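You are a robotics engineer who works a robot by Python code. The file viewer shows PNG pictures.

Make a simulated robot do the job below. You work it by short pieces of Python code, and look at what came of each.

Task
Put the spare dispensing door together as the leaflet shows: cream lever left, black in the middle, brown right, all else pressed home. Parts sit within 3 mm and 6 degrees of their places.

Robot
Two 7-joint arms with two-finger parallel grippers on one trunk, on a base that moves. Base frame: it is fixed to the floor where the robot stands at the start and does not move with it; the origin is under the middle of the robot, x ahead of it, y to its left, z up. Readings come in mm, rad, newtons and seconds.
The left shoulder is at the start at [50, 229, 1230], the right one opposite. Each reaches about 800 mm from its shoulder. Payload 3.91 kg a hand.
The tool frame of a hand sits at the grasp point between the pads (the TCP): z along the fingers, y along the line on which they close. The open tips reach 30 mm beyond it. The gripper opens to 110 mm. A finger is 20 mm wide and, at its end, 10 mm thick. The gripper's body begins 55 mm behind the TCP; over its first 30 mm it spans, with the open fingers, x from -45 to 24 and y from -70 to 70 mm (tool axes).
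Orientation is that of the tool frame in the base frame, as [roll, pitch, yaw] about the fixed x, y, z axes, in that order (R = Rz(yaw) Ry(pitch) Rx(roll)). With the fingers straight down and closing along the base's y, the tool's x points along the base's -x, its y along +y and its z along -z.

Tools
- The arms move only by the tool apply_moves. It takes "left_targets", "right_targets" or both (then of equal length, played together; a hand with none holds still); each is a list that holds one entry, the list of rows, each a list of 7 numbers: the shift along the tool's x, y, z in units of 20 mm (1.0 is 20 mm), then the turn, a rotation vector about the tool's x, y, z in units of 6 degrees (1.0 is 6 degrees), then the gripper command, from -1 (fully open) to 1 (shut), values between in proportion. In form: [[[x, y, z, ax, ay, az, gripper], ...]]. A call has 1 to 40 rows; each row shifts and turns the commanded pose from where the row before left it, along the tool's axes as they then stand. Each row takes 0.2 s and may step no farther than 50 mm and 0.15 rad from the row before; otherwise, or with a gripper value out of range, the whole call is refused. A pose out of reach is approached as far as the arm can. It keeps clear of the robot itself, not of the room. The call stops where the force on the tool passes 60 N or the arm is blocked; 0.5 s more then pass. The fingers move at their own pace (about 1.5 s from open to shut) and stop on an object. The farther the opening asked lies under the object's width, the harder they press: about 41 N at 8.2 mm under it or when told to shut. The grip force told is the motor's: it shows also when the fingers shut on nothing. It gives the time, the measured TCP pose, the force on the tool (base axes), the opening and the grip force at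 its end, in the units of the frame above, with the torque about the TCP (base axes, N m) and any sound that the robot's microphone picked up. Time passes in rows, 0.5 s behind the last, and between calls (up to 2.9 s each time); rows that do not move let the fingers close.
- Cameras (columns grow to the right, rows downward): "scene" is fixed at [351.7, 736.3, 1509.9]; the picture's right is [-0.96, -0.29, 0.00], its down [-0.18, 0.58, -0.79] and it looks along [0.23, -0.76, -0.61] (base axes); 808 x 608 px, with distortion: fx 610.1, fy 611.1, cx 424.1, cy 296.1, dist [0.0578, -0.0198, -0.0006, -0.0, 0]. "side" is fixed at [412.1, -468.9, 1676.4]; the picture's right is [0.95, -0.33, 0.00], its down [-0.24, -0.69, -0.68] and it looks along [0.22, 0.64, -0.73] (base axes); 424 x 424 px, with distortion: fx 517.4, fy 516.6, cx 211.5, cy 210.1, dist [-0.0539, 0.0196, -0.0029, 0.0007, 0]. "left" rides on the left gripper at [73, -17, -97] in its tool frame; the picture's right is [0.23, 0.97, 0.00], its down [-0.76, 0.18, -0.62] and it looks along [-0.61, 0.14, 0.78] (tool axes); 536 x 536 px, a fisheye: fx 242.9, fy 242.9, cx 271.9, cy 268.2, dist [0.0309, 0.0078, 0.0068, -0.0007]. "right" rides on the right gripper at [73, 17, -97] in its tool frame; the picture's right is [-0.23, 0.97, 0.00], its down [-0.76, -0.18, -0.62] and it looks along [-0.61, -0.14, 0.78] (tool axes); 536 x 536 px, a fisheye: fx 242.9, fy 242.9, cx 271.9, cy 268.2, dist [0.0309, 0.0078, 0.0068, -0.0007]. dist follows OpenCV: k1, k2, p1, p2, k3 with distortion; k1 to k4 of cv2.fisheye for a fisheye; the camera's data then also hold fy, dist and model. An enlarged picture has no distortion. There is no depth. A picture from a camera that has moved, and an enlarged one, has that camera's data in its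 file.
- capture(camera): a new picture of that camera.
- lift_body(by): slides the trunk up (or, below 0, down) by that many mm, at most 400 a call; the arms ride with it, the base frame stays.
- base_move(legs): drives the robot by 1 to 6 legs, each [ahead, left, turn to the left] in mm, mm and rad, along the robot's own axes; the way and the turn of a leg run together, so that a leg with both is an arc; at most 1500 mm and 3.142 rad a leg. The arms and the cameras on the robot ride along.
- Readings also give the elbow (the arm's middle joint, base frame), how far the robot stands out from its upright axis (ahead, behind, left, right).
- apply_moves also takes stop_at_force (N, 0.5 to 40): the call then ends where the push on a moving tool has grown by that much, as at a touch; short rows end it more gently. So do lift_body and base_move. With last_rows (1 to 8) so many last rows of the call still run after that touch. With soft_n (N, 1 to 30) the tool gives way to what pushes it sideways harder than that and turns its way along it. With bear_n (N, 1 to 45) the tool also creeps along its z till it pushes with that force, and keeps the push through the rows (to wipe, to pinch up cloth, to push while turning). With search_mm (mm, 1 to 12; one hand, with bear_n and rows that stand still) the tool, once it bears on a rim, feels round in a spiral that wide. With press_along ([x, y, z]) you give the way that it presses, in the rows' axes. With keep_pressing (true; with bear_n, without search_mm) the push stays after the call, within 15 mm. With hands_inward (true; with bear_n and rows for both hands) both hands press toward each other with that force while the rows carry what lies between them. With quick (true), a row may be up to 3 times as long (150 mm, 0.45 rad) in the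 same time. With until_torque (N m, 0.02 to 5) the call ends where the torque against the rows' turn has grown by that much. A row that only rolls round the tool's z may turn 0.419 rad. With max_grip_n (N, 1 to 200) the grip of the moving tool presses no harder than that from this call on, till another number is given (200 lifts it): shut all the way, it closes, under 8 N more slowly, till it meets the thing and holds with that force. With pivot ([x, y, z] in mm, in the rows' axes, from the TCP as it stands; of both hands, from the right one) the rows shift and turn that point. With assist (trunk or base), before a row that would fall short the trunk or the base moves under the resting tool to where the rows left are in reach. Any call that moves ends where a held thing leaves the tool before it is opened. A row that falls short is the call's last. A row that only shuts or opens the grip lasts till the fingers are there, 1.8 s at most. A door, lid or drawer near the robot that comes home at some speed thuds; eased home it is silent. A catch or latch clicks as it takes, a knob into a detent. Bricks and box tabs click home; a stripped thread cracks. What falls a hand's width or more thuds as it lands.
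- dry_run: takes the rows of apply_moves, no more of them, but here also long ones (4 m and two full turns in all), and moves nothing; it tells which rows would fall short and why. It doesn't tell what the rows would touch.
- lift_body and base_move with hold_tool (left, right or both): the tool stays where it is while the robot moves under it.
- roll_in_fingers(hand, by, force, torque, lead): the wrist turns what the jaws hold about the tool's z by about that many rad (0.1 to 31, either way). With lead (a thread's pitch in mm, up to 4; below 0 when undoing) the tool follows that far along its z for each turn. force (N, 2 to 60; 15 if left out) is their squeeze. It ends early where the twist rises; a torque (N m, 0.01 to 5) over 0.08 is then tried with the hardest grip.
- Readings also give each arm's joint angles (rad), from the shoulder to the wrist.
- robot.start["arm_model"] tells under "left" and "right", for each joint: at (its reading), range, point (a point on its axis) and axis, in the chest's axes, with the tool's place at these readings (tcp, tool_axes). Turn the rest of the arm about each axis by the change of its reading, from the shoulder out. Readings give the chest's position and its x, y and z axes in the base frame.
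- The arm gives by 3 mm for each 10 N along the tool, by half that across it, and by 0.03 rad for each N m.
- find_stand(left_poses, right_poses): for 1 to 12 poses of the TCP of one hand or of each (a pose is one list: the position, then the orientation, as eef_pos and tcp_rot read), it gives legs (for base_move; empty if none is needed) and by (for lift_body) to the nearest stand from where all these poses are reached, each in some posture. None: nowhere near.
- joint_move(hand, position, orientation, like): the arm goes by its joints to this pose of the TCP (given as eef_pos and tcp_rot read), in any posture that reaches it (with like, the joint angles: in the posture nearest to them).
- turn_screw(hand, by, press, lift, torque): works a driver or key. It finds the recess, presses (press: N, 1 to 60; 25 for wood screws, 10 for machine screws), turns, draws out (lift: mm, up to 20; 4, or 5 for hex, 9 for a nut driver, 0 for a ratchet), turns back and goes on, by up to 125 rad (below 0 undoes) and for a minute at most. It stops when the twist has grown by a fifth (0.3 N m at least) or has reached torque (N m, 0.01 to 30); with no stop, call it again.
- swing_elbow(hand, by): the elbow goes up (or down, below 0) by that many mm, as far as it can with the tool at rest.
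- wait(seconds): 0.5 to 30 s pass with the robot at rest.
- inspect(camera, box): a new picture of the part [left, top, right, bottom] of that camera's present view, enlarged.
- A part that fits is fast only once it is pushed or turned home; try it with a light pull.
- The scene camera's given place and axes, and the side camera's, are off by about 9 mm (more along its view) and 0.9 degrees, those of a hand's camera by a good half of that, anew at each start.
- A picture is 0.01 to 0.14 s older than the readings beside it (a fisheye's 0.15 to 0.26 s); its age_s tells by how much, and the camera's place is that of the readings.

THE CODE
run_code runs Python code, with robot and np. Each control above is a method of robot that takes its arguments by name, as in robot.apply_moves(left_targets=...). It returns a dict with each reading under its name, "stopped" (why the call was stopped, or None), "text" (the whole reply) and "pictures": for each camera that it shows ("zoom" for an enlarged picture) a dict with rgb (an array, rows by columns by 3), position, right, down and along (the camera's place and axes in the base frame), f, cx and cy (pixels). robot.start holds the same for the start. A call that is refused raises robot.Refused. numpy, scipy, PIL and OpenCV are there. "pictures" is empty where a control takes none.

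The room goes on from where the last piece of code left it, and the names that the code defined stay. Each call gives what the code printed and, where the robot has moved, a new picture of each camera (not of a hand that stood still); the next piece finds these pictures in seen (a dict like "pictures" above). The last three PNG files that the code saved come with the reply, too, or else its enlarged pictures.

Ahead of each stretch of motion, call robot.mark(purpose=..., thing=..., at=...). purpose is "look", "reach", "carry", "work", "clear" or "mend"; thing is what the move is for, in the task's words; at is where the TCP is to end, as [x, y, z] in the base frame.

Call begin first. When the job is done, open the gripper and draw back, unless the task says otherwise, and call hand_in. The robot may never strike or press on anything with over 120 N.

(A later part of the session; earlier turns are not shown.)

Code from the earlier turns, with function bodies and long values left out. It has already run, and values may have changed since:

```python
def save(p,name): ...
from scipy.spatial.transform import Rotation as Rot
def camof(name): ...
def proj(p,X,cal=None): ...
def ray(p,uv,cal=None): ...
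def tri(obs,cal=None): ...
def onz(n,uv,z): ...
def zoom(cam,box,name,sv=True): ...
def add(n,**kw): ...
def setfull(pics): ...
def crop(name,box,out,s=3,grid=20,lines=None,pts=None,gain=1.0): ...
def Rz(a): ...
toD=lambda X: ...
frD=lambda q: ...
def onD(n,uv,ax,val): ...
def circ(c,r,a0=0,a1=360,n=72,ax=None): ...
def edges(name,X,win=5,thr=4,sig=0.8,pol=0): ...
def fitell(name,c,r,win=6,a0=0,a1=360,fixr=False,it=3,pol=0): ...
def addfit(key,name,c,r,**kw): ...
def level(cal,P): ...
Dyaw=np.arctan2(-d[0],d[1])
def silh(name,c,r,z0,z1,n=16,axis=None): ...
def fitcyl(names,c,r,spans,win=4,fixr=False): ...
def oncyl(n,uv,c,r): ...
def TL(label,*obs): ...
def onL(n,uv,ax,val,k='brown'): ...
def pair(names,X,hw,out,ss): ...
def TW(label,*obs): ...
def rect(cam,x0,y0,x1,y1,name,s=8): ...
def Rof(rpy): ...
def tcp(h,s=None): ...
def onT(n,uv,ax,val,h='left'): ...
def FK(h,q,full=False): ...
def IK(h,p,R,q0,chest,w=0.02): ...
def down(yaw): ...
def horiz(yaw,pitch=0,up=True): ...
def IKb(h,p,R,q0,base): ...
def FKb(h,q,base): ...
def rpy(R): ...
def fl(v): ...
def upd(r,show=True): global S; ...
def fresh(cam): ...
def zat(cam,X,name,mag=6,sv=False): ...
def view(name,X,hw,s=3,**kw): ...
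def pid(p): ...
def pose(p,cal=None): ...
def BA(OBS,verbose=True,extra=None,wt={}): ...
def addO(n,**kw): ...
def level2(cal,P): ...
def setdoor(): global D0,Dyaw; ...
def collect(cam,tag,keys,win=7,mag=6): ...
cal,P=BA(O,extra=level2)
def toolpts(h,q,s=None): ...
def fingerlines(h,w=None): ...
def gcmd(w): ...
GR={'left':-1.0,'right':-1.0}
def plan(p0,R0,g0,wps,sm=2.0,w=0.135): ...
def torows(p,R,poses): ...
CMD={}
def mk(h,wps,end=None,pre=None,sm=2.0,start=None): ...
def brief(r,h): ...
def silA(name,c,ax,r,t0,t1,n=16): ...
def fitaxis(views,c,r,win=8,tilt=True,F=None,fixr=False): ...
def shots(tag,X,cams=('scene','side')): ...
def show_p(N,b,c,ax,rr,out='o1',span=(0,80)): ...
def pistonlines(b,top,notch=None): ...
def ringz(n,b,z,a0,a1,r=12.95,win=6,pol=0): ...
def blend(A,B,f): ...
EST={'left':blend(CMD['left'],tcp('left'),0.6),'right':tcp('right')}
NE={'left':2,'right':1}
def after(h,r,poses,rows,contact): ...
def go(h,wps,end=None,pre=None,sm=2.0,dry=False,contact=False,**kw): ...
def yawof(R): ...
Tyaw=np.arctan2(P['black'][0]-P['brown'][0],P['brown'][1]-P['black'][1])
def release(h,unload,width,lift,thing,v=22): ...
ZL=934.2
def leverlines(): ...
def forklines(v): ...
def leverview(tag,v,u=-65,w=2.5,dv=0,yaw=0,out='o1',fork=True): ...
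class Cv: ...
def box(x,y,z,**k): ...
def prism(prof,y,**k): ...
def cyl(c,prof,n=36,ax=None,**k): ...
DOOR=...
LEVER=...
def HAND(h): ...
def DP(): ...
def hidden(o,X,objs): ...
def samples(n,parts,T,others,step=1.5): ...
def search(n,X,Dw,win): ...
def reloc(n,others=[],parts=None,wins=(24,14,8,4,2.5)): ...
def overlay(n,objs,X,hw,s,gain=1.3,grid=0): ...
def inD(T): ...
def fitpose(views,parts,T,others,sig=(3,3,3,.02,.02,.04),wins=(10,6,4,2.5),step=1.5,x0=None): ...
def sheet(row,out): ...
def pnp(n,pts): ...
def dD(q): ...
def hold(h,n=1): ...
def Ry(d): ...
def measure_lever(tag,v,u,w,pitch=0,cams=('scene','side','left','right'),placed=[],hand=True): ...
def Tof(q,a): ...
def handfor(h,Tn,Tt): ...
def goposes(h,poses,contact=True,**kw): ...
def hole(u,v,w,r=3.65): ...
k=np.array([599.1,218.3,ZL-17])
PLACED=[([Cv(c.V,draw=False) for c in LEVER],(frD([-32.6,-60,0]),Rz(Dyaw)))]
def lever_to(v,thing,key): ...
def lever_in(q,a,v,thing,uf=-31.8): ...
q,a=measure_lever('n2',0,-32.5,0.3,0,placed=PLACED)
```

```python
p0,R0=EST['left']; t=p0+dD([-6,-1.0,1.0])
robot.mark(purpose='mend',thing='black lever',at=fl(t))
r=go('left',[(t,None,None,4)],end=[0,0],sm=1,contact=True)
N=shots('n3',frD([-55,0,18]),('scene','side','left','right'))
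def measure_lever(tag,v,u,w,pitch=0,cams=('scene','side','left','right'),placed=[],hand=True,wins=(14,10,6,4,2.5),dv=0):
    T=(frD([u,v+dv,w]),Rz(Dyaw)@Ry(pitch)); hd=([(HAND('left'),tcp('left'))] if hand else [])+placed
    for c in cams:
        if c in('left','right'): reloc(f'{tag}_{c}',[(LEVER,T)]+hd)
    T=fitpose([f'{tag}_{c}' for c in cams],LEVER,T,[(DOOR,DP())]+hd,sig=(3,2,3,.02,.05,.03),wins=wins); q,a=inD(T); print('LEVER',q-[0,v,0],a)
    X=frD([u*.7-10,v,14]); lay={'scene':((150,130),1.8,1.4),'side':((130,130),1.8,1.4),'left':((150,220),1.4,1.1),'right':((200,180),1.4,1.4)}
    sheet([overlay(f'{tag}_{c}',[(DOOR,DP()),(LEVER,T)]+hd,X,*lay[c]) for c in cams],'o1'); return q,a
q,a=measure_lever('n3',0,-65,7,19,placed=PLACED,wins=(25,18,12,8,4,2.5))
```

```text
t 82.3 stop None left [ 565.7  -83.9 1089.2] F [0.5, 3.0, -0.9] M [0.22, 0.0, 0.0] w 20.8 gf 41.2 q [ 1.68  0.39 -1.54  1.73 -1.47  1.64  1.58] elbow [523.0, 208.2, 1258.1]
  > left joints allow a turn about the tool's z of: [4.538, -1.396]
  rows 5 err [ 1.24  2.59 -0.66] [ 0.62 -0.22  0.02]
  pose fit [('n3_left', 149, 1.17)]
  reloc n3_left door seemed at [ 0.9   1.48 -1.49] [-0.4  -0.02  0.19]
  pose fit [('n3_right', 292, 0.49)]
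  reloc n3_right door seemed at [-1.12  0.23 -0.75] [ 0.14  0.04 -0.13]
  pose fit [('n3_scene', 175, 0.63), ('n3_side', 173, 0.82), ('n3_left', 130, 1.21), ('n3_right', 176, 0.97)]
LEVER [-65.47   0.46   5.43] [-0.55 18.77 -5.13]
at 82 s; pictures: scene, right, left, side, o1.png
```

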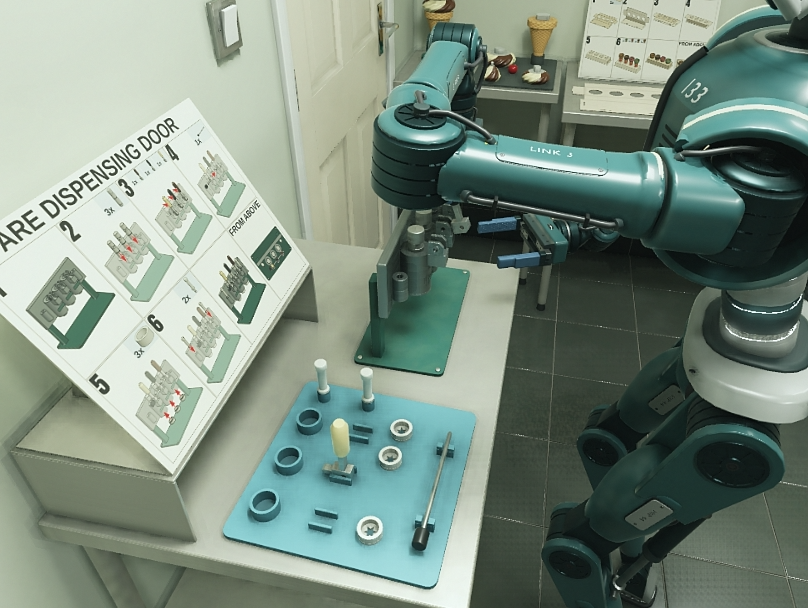

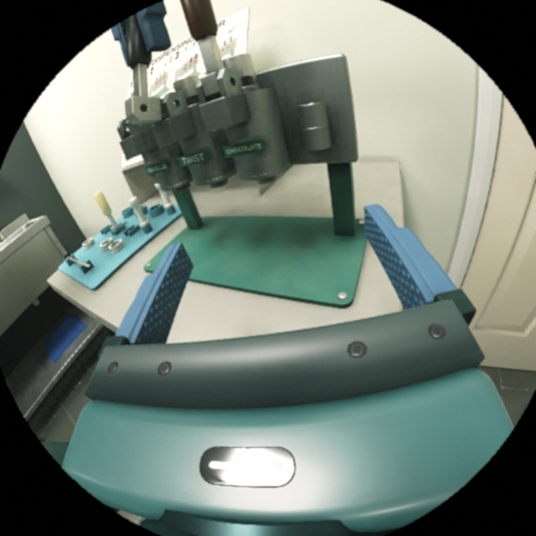

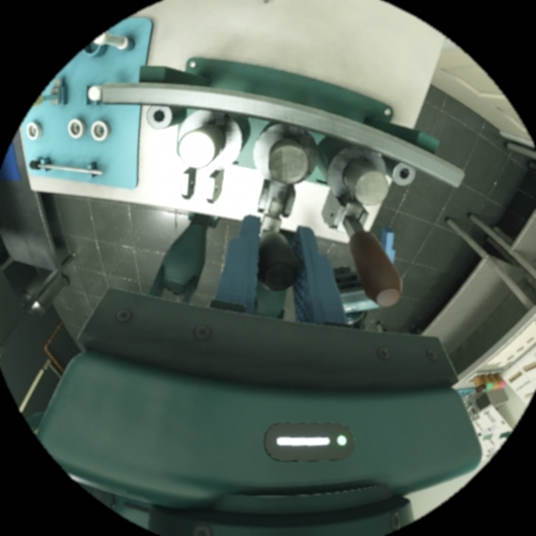

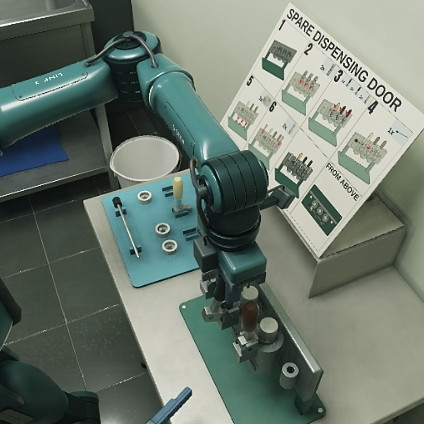

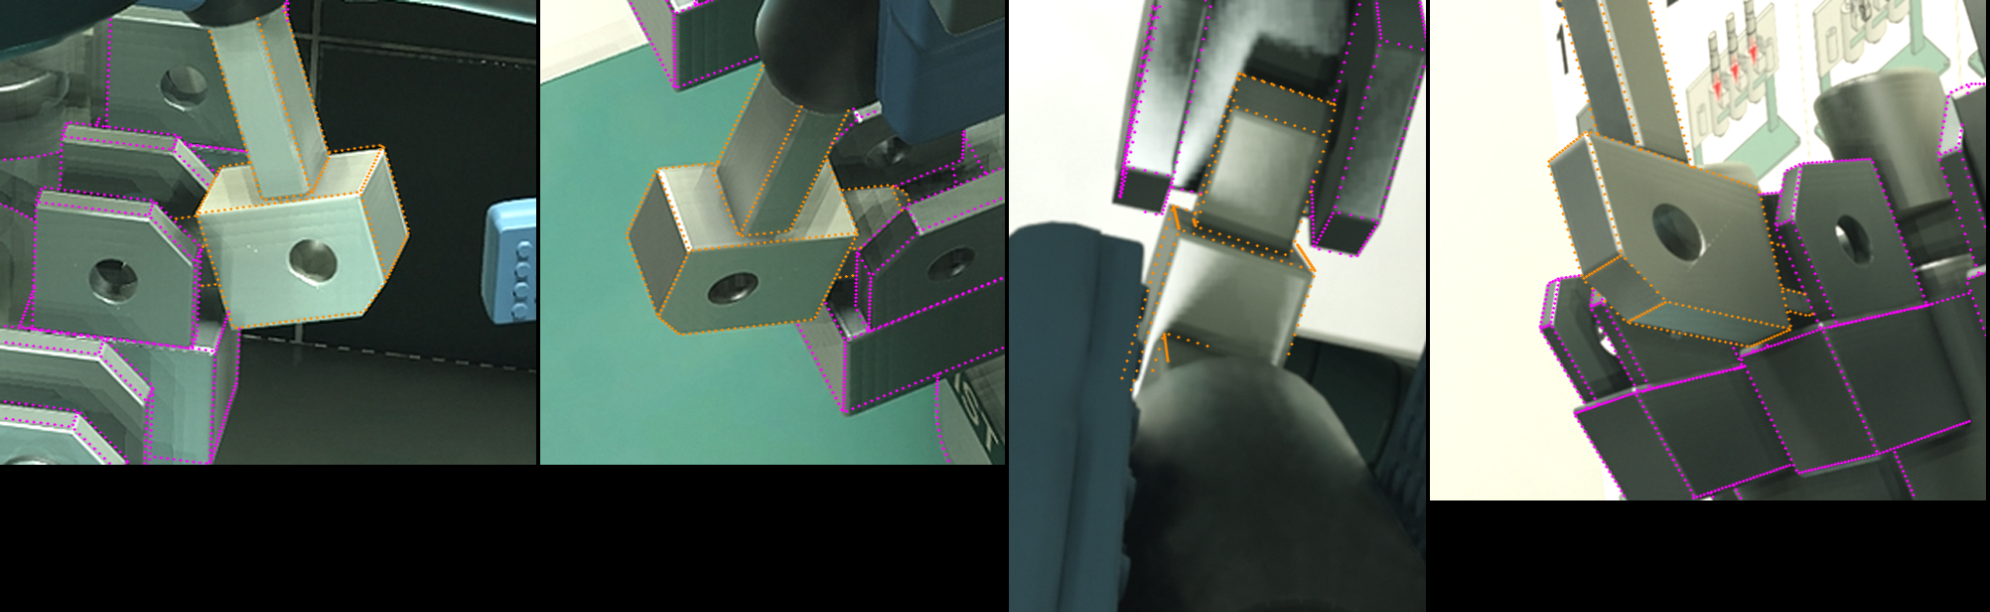

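```python
q3,a3=q,a
sheet([crop('n1_left',[130,0,460,440],None,s=2.6,gain=1.3,grid=20),crop('m2_left',[130,0,460,440],None,s=2.6,gain=1.3,grid=20)],'o1')
```

```text
at 82 s; pictures: o1.png
```

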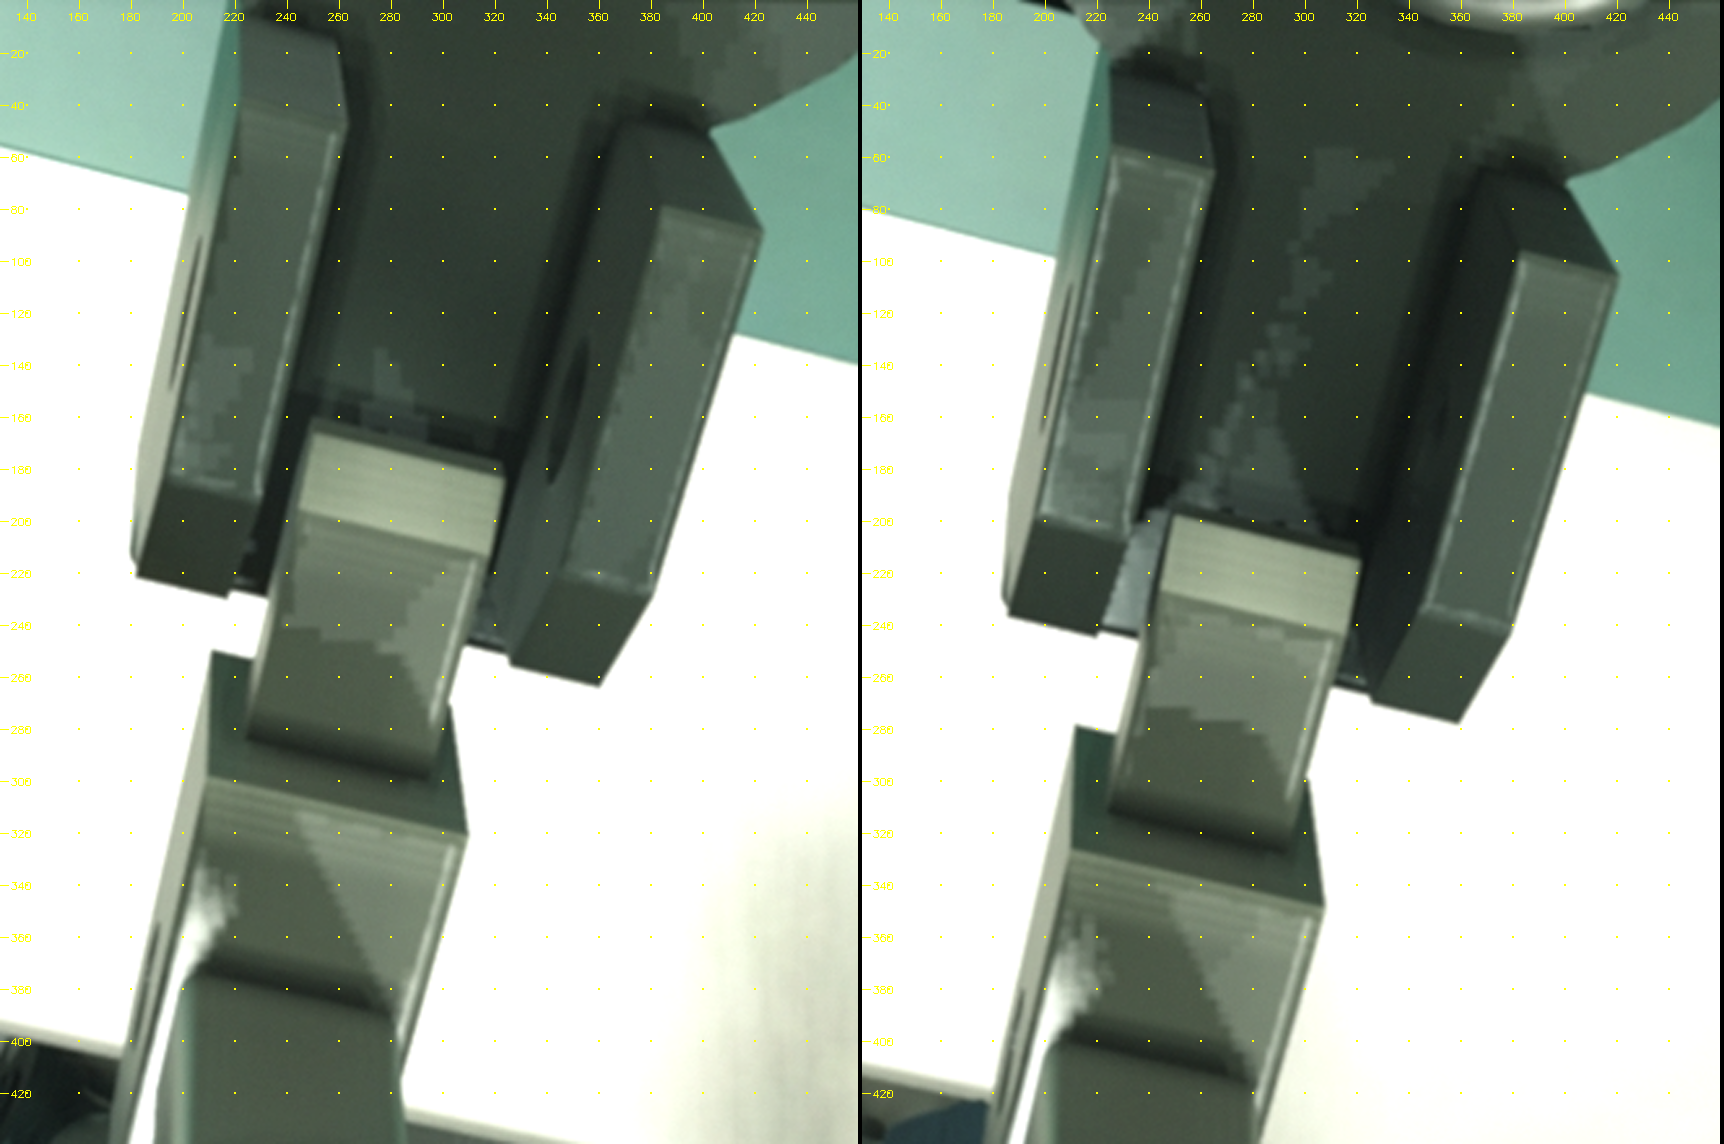

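```python
f=lambda n,uv,w:np.round(onD(n,uv,2,w)[:2],2).tolist()
print('n1 ears',f('n1_left',(217,229),15),f('n1_left',(326,255),15),f('n1_left',(229.5,191),22),f('n1_left',(347,219),22),f('n1_left',(263,49),22),f('n1_left',(384,79),22))
print('n1 body',f('n1_left',(209,298),22.3),f('n1_left',(309.5,320.5),22.3),'toe',f('n1_left',(245,195),15.6),f('n1_left',(319,213),15.6),'low',f('n1_left',(211,250),2.3),f('n1_left',(302,270),2.3))
print('m2 ears',f('m2_left',(220,244),15),f('m2_left',(326,270),15),f('m2_left',(232,206),22),f('m2_left',(346,233),22),f('m2_left',(265,66),22),f('m2_left',(382,97),22))
print('m2 body',f('m2_left',(209.5,326.5),23),f('m2_left',(308,349),23),'toe',f('m2_left',(244.5,226),16.3),f('m2_left',(317,244),16.3))
```

```text
n1 ears [-45.98, 8.03] [-46.03, -7.31] [-38.94, 7.98] [-38.92, -7.65] [-22.19, 7.79] [-22.09, -7.34]
n1 body [-52.85, 7.53] [-52.8, -6.44] toe [-40.69, 5.42] [-40.72, -4.78] low [-52.86, 7.4] [-52.69, -6.36]
m2 ears [-46.2, -52.33] [-46.3, -67.68] [-39.02, -52.31] [-38.94, -67.86] [-22.14, -52.47] [-22.22, -67.53]
m2 body [-54.93, -52.89] [-54.93, -67.03] toe [-42.72, -54.97] [-42.79, -65.29]
at 82 s; pictures: none, as the robot has not moved
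```

```python
T=fitpose(['n2_scene','n2_side','n2_right'],LEVER,Tof([-63,0.5,4.8],[-0.5,19,-5]),[(DOOR,DP())]+PLACED,sig=(3,2,3,.02,.05,.05),wins=(14,10,6,4,2.5)); print(inD(T))
for lab,TT in(('n2',T),('n3',Tof(q3,a3))):
    print(lab,[(c,toD(TT[1]@c+TT[0]).round(1).tolist()) for c in([14,7,0],[14,-7,0],[14,7,15],[14,-7,15],[29,-5,10])])
sheet([overlay('n2_scene',[(DOOR,DP()),(LEVER,T)],frD([-50,0,10]),(110,100),3,1.6),overlay('n2_right',[(DOOR,DP()),(LEVER,T)],frD([-50,0,10]),(130,120),2.5,1.8),overlay('n2_left',[(DOOR,DP()),(LEVER,T)],frD([-48,0,10]),(120,130),2.4,1.2)],'o1')
```

```text
pose fit [('n2_scene', 166, 0.62), ('n2_side', 165, 0.67), ('n2_right', 173, 0.94)]
(array([-63.15,   0.82,   5.66]), array([-1.09, 19.07, -6.72]))
n2 [([14, 7, 0], [-49.2, 6.1, 0.8]), ([14, -7, 0], [-50.8, -7.8, 1.4]), ([14, 7, 15], [-44.3, 6.1, 15.0]), ([14, -7, 15], [-45.9, -7.8, 15.6]), ([29, -5, 10], [-33.2, -7.6, 5.9])]
n3 [([14, 7, 0], [-51.7, 6.2, 0.8]), ([14, -7, 0], [-52.9, -7.8, 1.1]), ([14, 7, 15], [-46.8, 6.1, 15.0]), ([14, -7, 15], [-48.0, -7.8, 15.3]), ([29, -5, 10], [-35.3, -7.2, 5.7])]
at 82 s; pictures: o1.png
```

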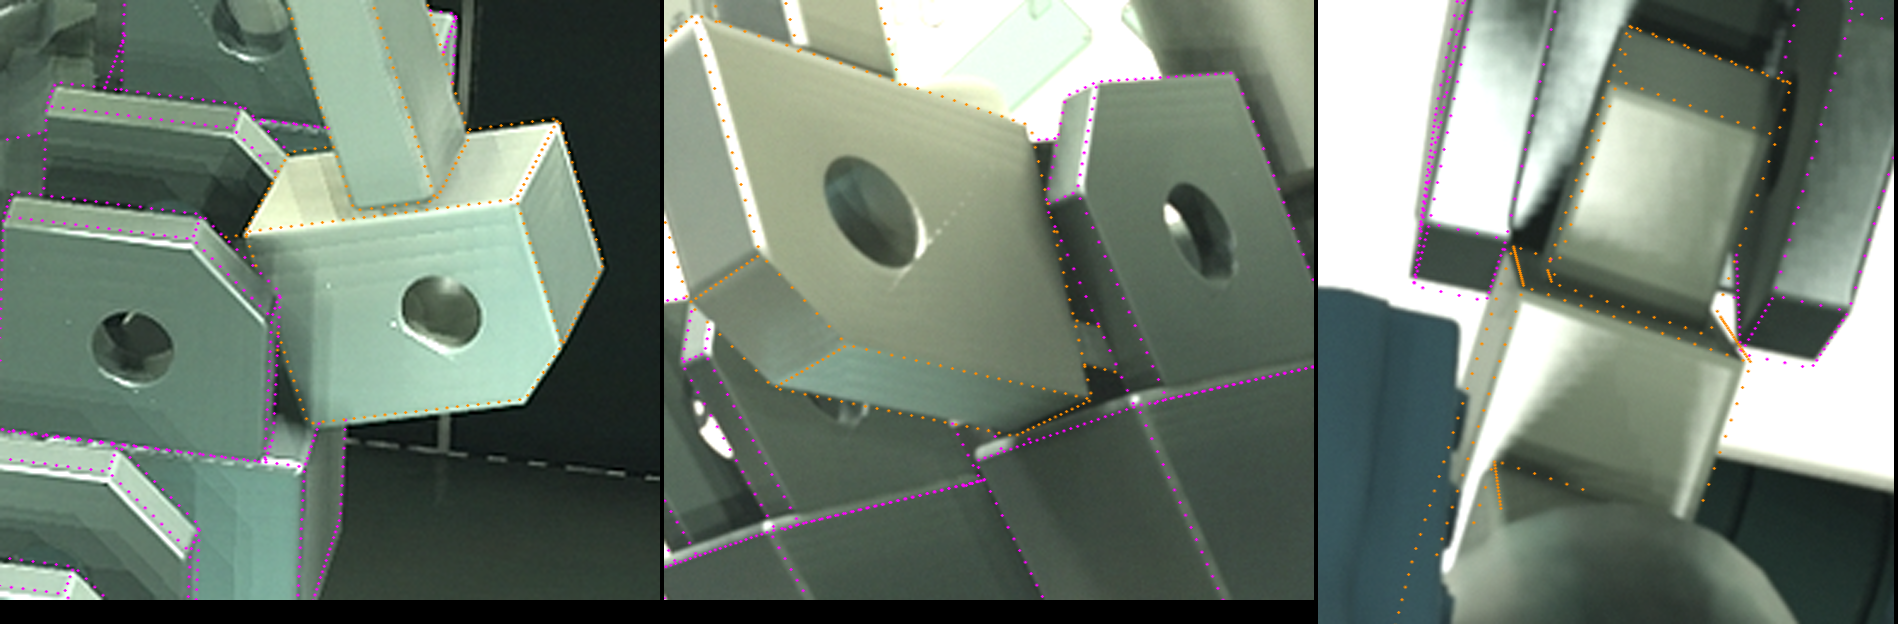

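```python
Tn=Tof(q3+[0,-1.0,0],a3); A=EST['left']
Tt=Tof([-65,0.1,2.6],[0,0,0])
fs=[0.08,0.25,0.5,0.75,0.92,1,1,1]
poses=[]
for f_ in fs:
    Ti=blend(Tn,Tt,f_); Ti=(Ti[0]+dD([-1.0,0,1.0])*np.sin(np.pi*f_),Ti[1]); poses.append(handfor('left',Tn,Ti)+(1.0,))
print(poses[-1][0],robot.dry_run(left_targets=[torows(*A,poses)])['text'])
robot.mark(purpose='mend',thing='black lever',at=fl(poses[-1][0]))
r=goposes('left',poses)
N=shots('n4',frD([-50,0,12]),('scene','side','left','right'))
q,a=measure_lever('n4',0,-65,2.6,0,placed=PLACED)
```

```text
[ 536.44  -87.97 1091.56] every row is in reach
t 84.2 stop None left [ 535.3  -89.2 1092.3] F [-0.3, 0.1, -0.8] M [0.0, 0.0, 0.0] w 20.8 gf 41.4 q [ 1.76  0.35 -1.61  2.   -1.7   1.65  1.95] elbow [520.7, 197.9, 1283.2]
  > left joints allow a turn about the tool's z of: [4.887, -1.047]
  rows 8 err [-1.14 -1.23  0.74] [ 0.15  0.08 -0.31]
  pose fit [('n4_left', 189, 0.83)]
  reloc n4_left door seemed at [1.26 1.17 0.23] [-0.19  0.07  0.21]
  pose fit [('n4_right', 313, 0.67)]
  reloc n4_right door seemed at [-1.01  0.41 -0.74] [ 0.12  0.19 -0.09]
  pose fit [('n4_scene', 196, 0.7), ('n4_side', 58, 0.39), ('n4_left', 122, 0.85), ('n4_right', 183, 0.64)]
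LEVER [-66.74  -0.84   3.06] [-0.3   0.23 -0.91]
at 84 s; pictures: scene, left, side, o1.png
```

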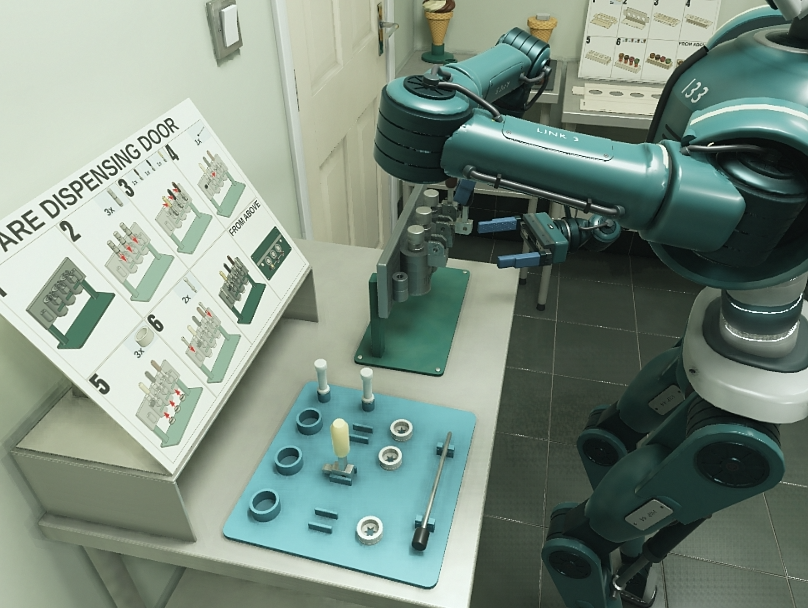

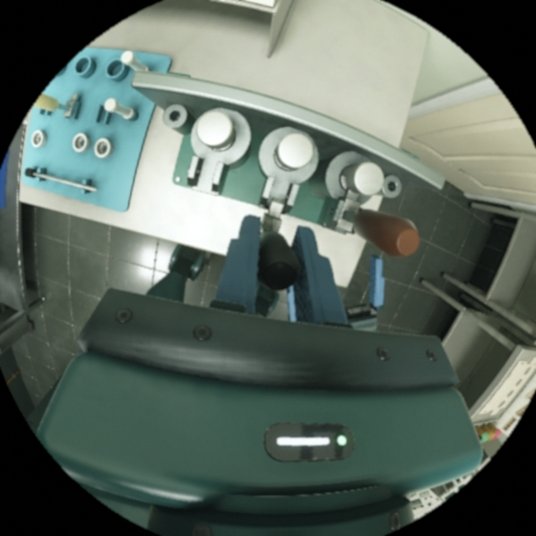

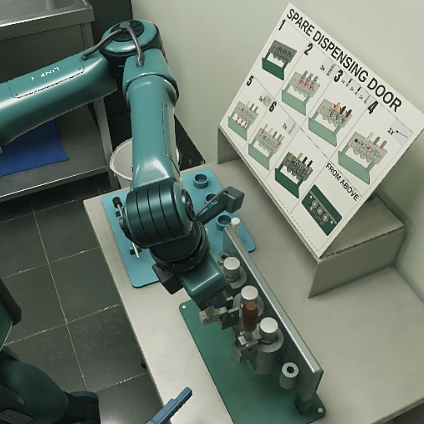

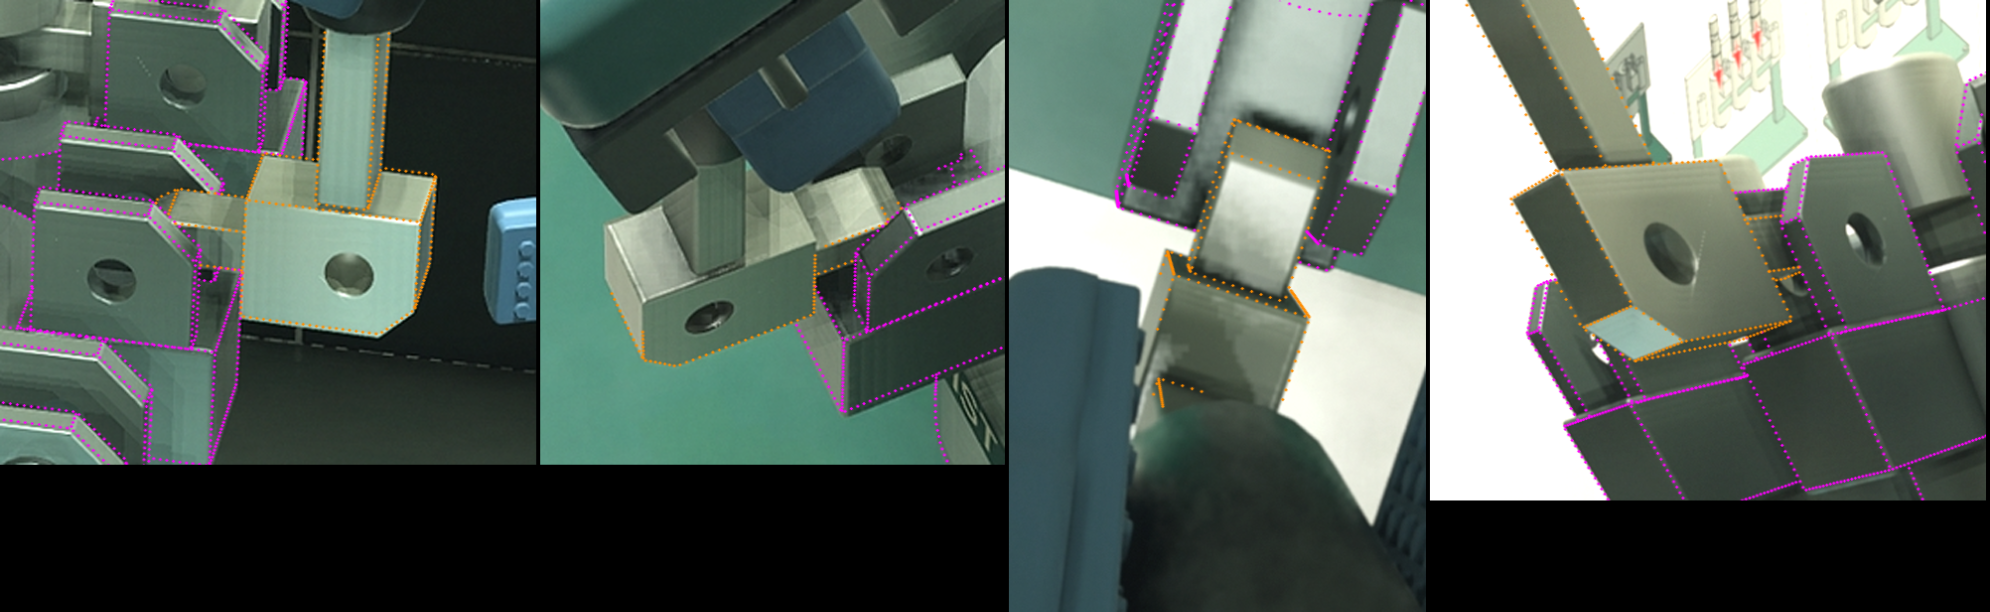

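```python
def lever_in(q,a,v,thing,bias=0.15,uf=-31.8,ws=1.2):
    p0,R0=EST['left']; dv=-(q[1]-v+14*np.sin(np.radians(a[2]))-10*np.sin(np.radians(a[0])))+bias; print('dv',dv)
    W=lambda u,w:(p0+dD([u-q[0],dv,w-q[2]]),R0,1.0)
    us=[u for u in(-64.5,-63,-61.5,-60,-58) if u>q[0]+.5]
    poses=[W(u,2.0) for u in us]+[W(-54,1.7),W(-49,1.4),W(-44,ws),W(-40,ws),W(-36,ws),W(-33,ws),W(uf,ws),W(uf,0.2),W(uf,0.2)]
    robot.mark(purpose='carry',thing=thing,at=fl(poses[-1][0]))
    return goposes('left',poses,stop_at_force=2.5)
r=lever_in(q,a,0,'black lever')
N=shots('n5',frD([-34,0,12]),('scene','side','left','right'))
q,a=measure_lever('n5',0,-32.5,0.3,0,placed=PLACED)
```

```text
dv 1.161329271262003
t 86.9 stop stopped in row 11 (left hand): the force on the tool changed by as much as was asked; the commanded pose now lies on the row's line, as far along as the tool got left [ 564.6  -84.7 1089.5] F [0.8, -0.9, 0.8] M [-0.02, -0.05, 0.0] w 20.8 gf 40.5 q [ 1.74  0.38 -1.62  1.93 -1.73  1.62  1.86] elbow [519.8, 204.1, 1276.9]
  > left joints allow a turn about the tool's z of: [4.887, -1.222]
  > stopped in row 11 (left hand): the force on the tool changed by as much as was asked; the commanded pose now lies on the row's line, as far along as the tool got
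  rows 14 err [-6.54 -1.03  0.79] [-0.28  0.01 -0.11]
  pose fit [('n5_left', 130, 0.63)]
  reloc n5_left door seemed at [2.02 3.39 4.94] [ 0.28 -0.34 -0.15]
  pose fit [('n5_right', 397, 0.61)]
  reloc n5_right door seemed at [-1.    0.22 -0.81] [ 0.13  0.21 -0.15]
  pose fit [('n5_scene', 72, 1.03), ('n5_side', 28, 1.31), ('n5_left', 69, 1.04), ('n5_right', 69, 1.24)]
LEVER [-33.61  -0.36   0.91] [ 0.24  3.31 -1.89]
at 87 s; pictures: scene, left, side, o1.png
```

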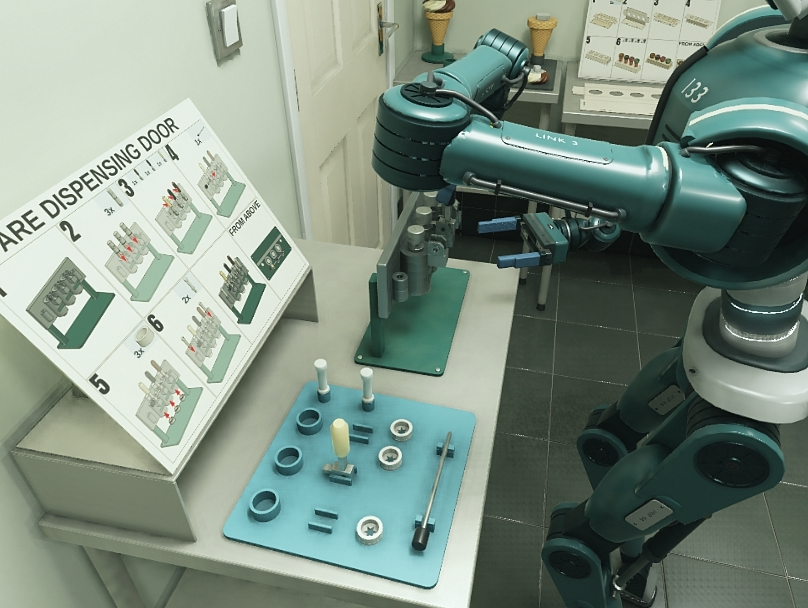

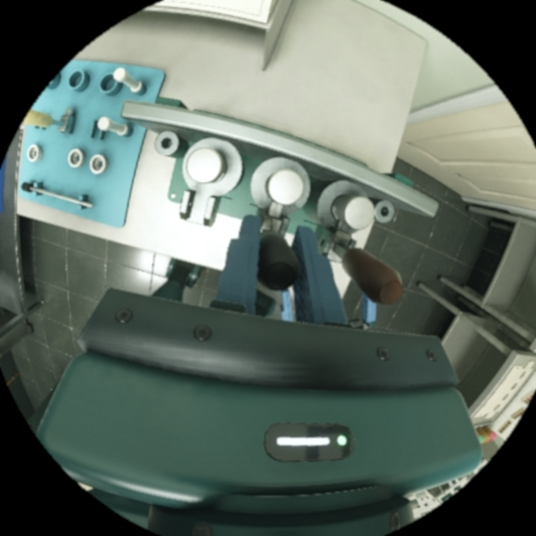

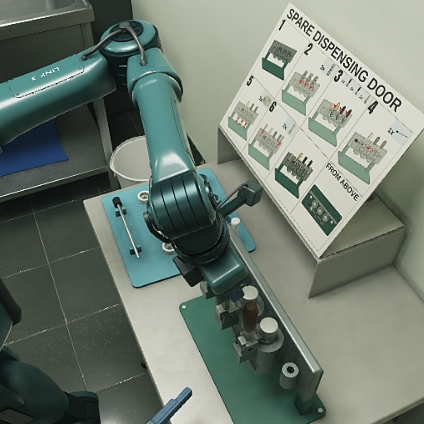

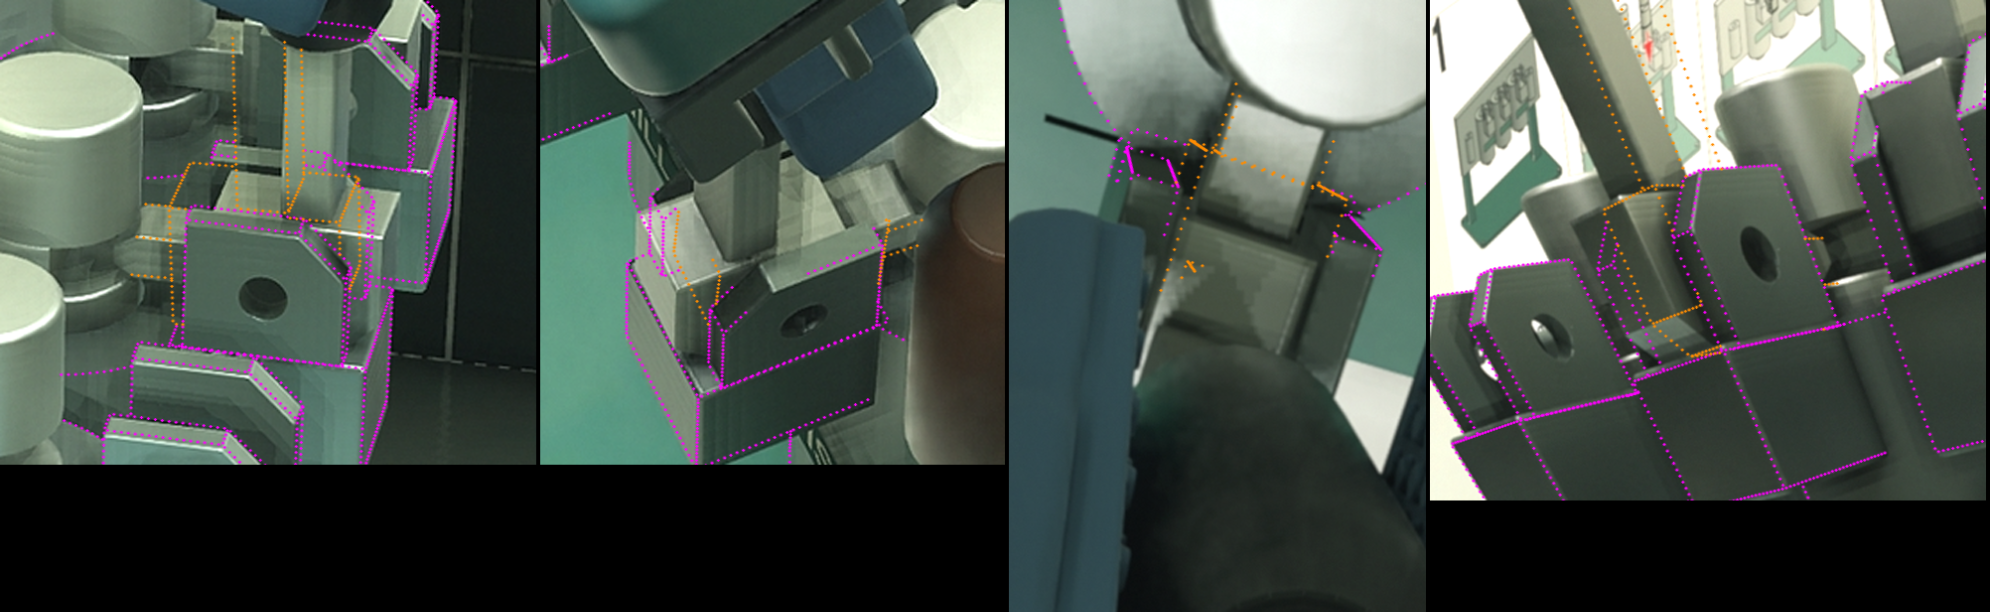

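```python
q,a=measure_lever('n5',0,-40.5,0.5,1,placed=PLACED)
```

```text
pose fit [('n5_left', 144, 0.73)]
  reloc n5_left door seemed at [2.02 3.4  5.06] [ 0.31 -0.34 -0.14]
  pose fit [('n5_right', 393, 0.6)]
  reloc n5_right door seemed at [-1.    0.21 -0.81] [ 0.13  0.21 -0.15]
  pose fit [('n5_scene', 149, 0.78), ('n5_side', 59, 0.47), ('n5_left', 63, 1.08), ('n5_right', 127, 0.64)]
LEVER [-39.29  -0.12   0.47] [-1.54  0.8  -1.37]
at 87 s; pictures: o1.png
```

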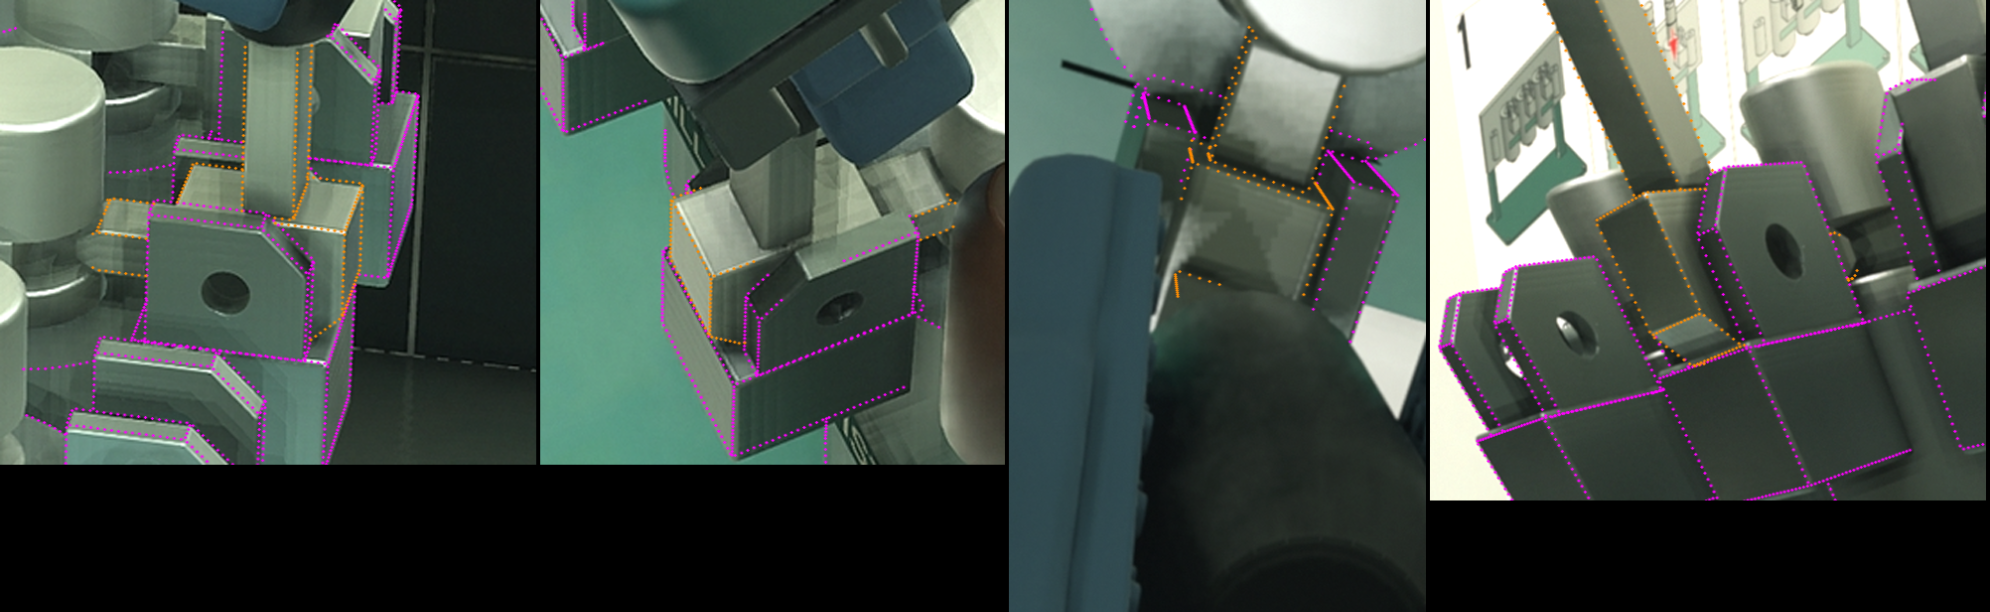

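```python
def after(h,r,poses,rows,contact):
    GR[h]=rows[-1][6]; CMD[h]=poses[-1][:2]; brief(r,h); p,R=tcp(h)
    print('  rows',len(rows),'err',p-poses[-1][0],np.degrees(Rot.from_matrix(R@poses[-1][1].T).as_rotvec()),'chest',r['chest position'])
    if r['stopped']:
        i=int(np.argmin([np.linalg.norm(x[0]-p) for x in poses])); EST[h]=(p,poses[i][1]); NE[h]=1
    elif contact: EST[h]=CMD[h]
    else: NE[h]+=1; EST[h]=blend(CMD[h],tcp(h),max(1/NE[h],0.25))
EST['left']=(tcp('left')[0]+[0,0,-0.8],CMD['left'][1]); NE['left']=1
p0,R0=EST['left']; W=lambda du,dw:(p0+dD([du,-0.3,dw]),R0,1.0)
poses=[W(0.5,1.7),W(2.5,1.9),W(5,1.9),W(7.4,1.9),W(7.4,1.9),W(7.4,0.9),W(7.4,0.9)]
robot.mark(purpose='carry',thing='black lever',at=fl(poses[-1][0]))
r=goposes('left',poses,stop_at_force=4)
N=shots('n6',frD([-34,0,12]),('scene','side','left','right'))
q,a=measure_lever('n6',0,-32.5,0.3,0,placed=PLACED)
```

```text
t 88.4 stop None left [ 570.2  -84.8 1091.5] F [-0.4, -1.3, -1.1] M [-0.09, 0.06, 0.03] w 20.8 gf 41.2 q [ 1.74  0.38 -1.62  1.9  -1.73  1.63  1.84] elbow [520.7, 205.6, 1281.0]
  > left joints allow a turn about the tool's z of: [4.712, -1.222]
  rows 7 err [-1.8  -0.47  1.9 ] [ 0.12 -0.04  0.19] chest [134.7, -64.6, 1228.6]
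  pose fit [('n6_left', 129, 0.37)]
  reloc n6_left door seemed at [2.04 1.85 2.59] [ 0.21 -0.12  0.24]
  pose fit [('n6_right', 411, 0.64)]
  reloc n6_right door seemed at [-0.99  0.39 -0.77] [ 0.12  0.13 -0.11]
  pose fit [('n6_scene', 148, 0.52), ('n6_side', 52, 0.47), ('n6_left', 72, 0.5), ('n6_right', 106, 0.5)]
LEVER [-31.5    0.08   1.78] [-0.78  0.03 -1.44]
at 88 s; pictures: scene, left, side, o1.png
```

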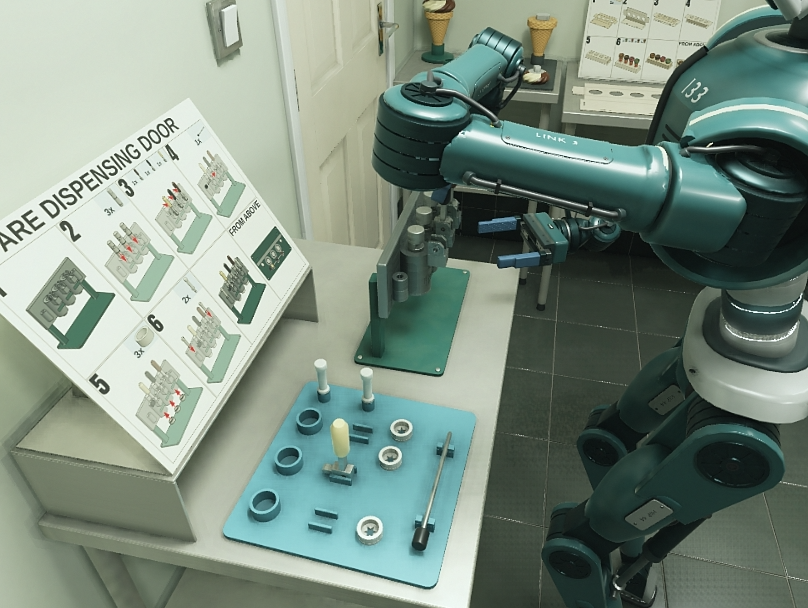

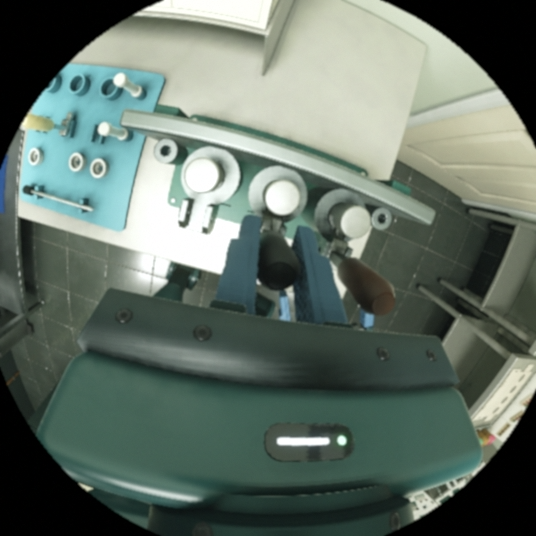

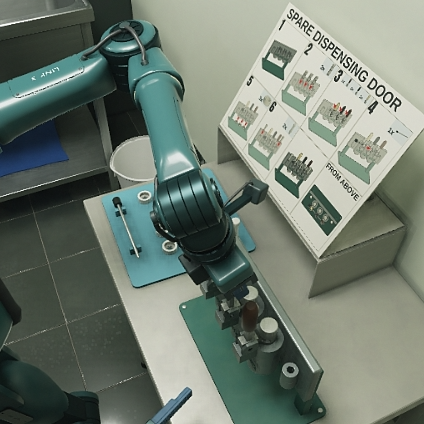

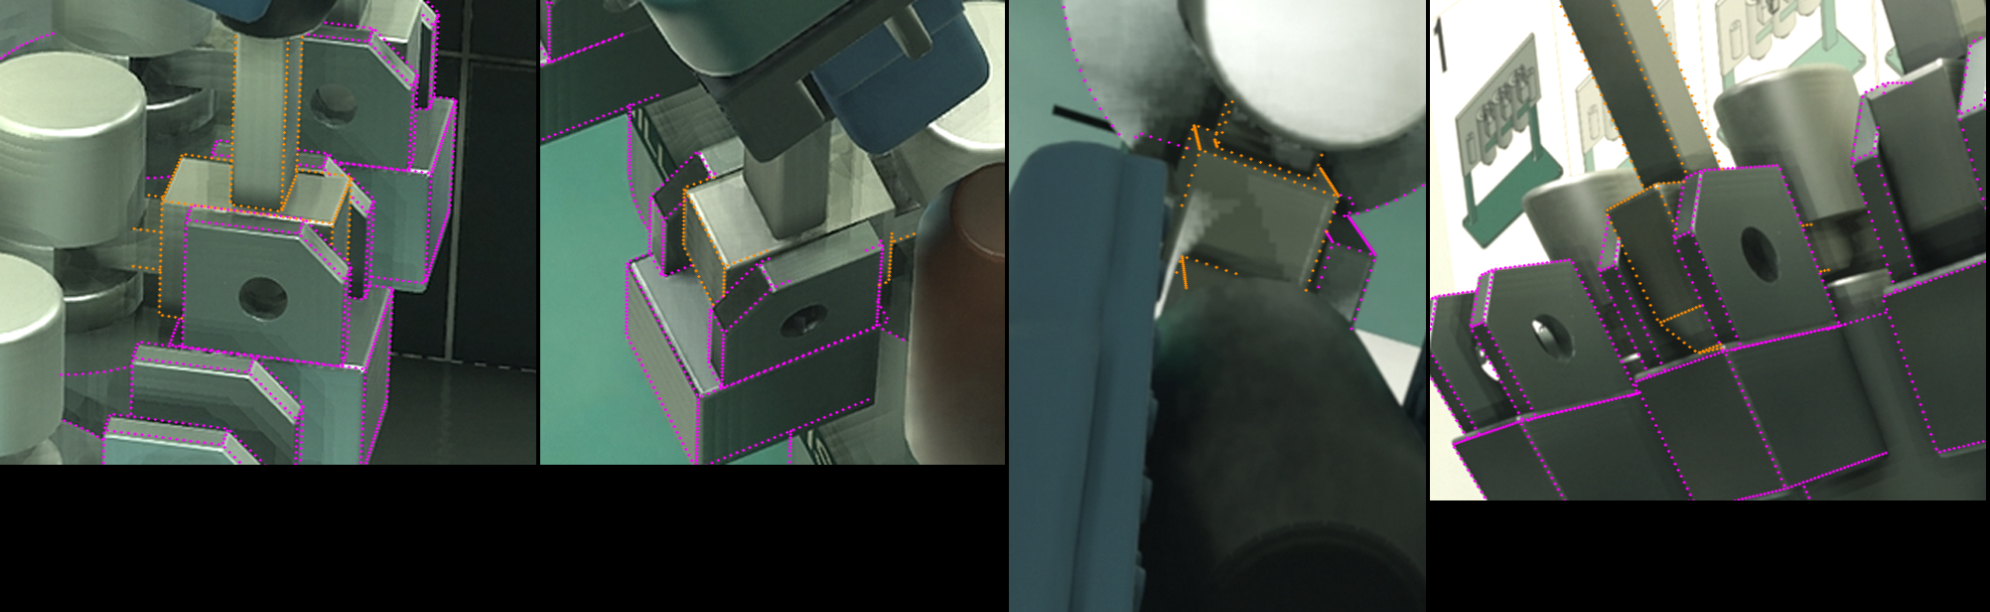

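```python
r=release('left',dD([-0.4,-0.3,-1.9]),38,[-8,0,62],'black lever')
k=np.array([595.4,288.5,ZL-17])
robot.mark(purpose='reach',thing='cream lever',at=fl(k))
r=go('left',[([578,130,1125],down(183.05),38,44),(k+[0,0,80],down(183.05),None,44),(k,None,None,20)],end=[0])
N=shots('n7',frD([-34,0,12]),('scene','side','right'))
q,a=measure_lever('n7',0,-32,0,0,cams=('scene','side','right'),hand=False,placed=PLACED)
```

```text
t 90.5 stop None left [ 561.5  -85.1 1152.2] F [-0.3, -0.6, 0.9] M [0.01, 0.03, -0.02] w 37.8 gf 0.1 q [ 1.84  0.37 -1.52  1.89 -1.61  1.72  1.82] elbow [516.0, 205.6, 1311.2]
  > left joints allow a turn about the tool's z of: [4.712, -1.222]
  rows 8 err [-2.13 -0.43  2.5 ] [ 0.25 -0.13  0.11] chest [134.6, -64.4, 1228.6]
t 94.7 stop None left [593.7 287.3 915.4] F [-0.3, 0.2, 0.4] M [0.03, -0.01, 0.02] w 20.7 gf 41.1 q [ 1.29  1.33 -1.65  1.76 -1.71  1.24  0.66] elbow [346.2, 434.0, 1205.0]
  > left joints allow a turn about the tool's z of: [3.665, -2.269]
  rows 17 err [-1.7 -1.2 -1.8] [0.08 0.12 0.04] chest [134.5, -65.4, 1232.2]
  pose fit [('n7_right', 406, 0.59)]
  reloc n7_right door seemed at [-0.81  0.51 -0.76] [ 0.12  0.09 -0.04]
  pose fit [('n7_scene', 129, 0.36), ('n7_side', 140, 0.79), ('n7_right', 86, 1.03)]
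LEVER [-32.15   0.1    0.08] [-0.6   0.26 -0.77]
at 95 s; pictures: scene, left, side, o1.png
```

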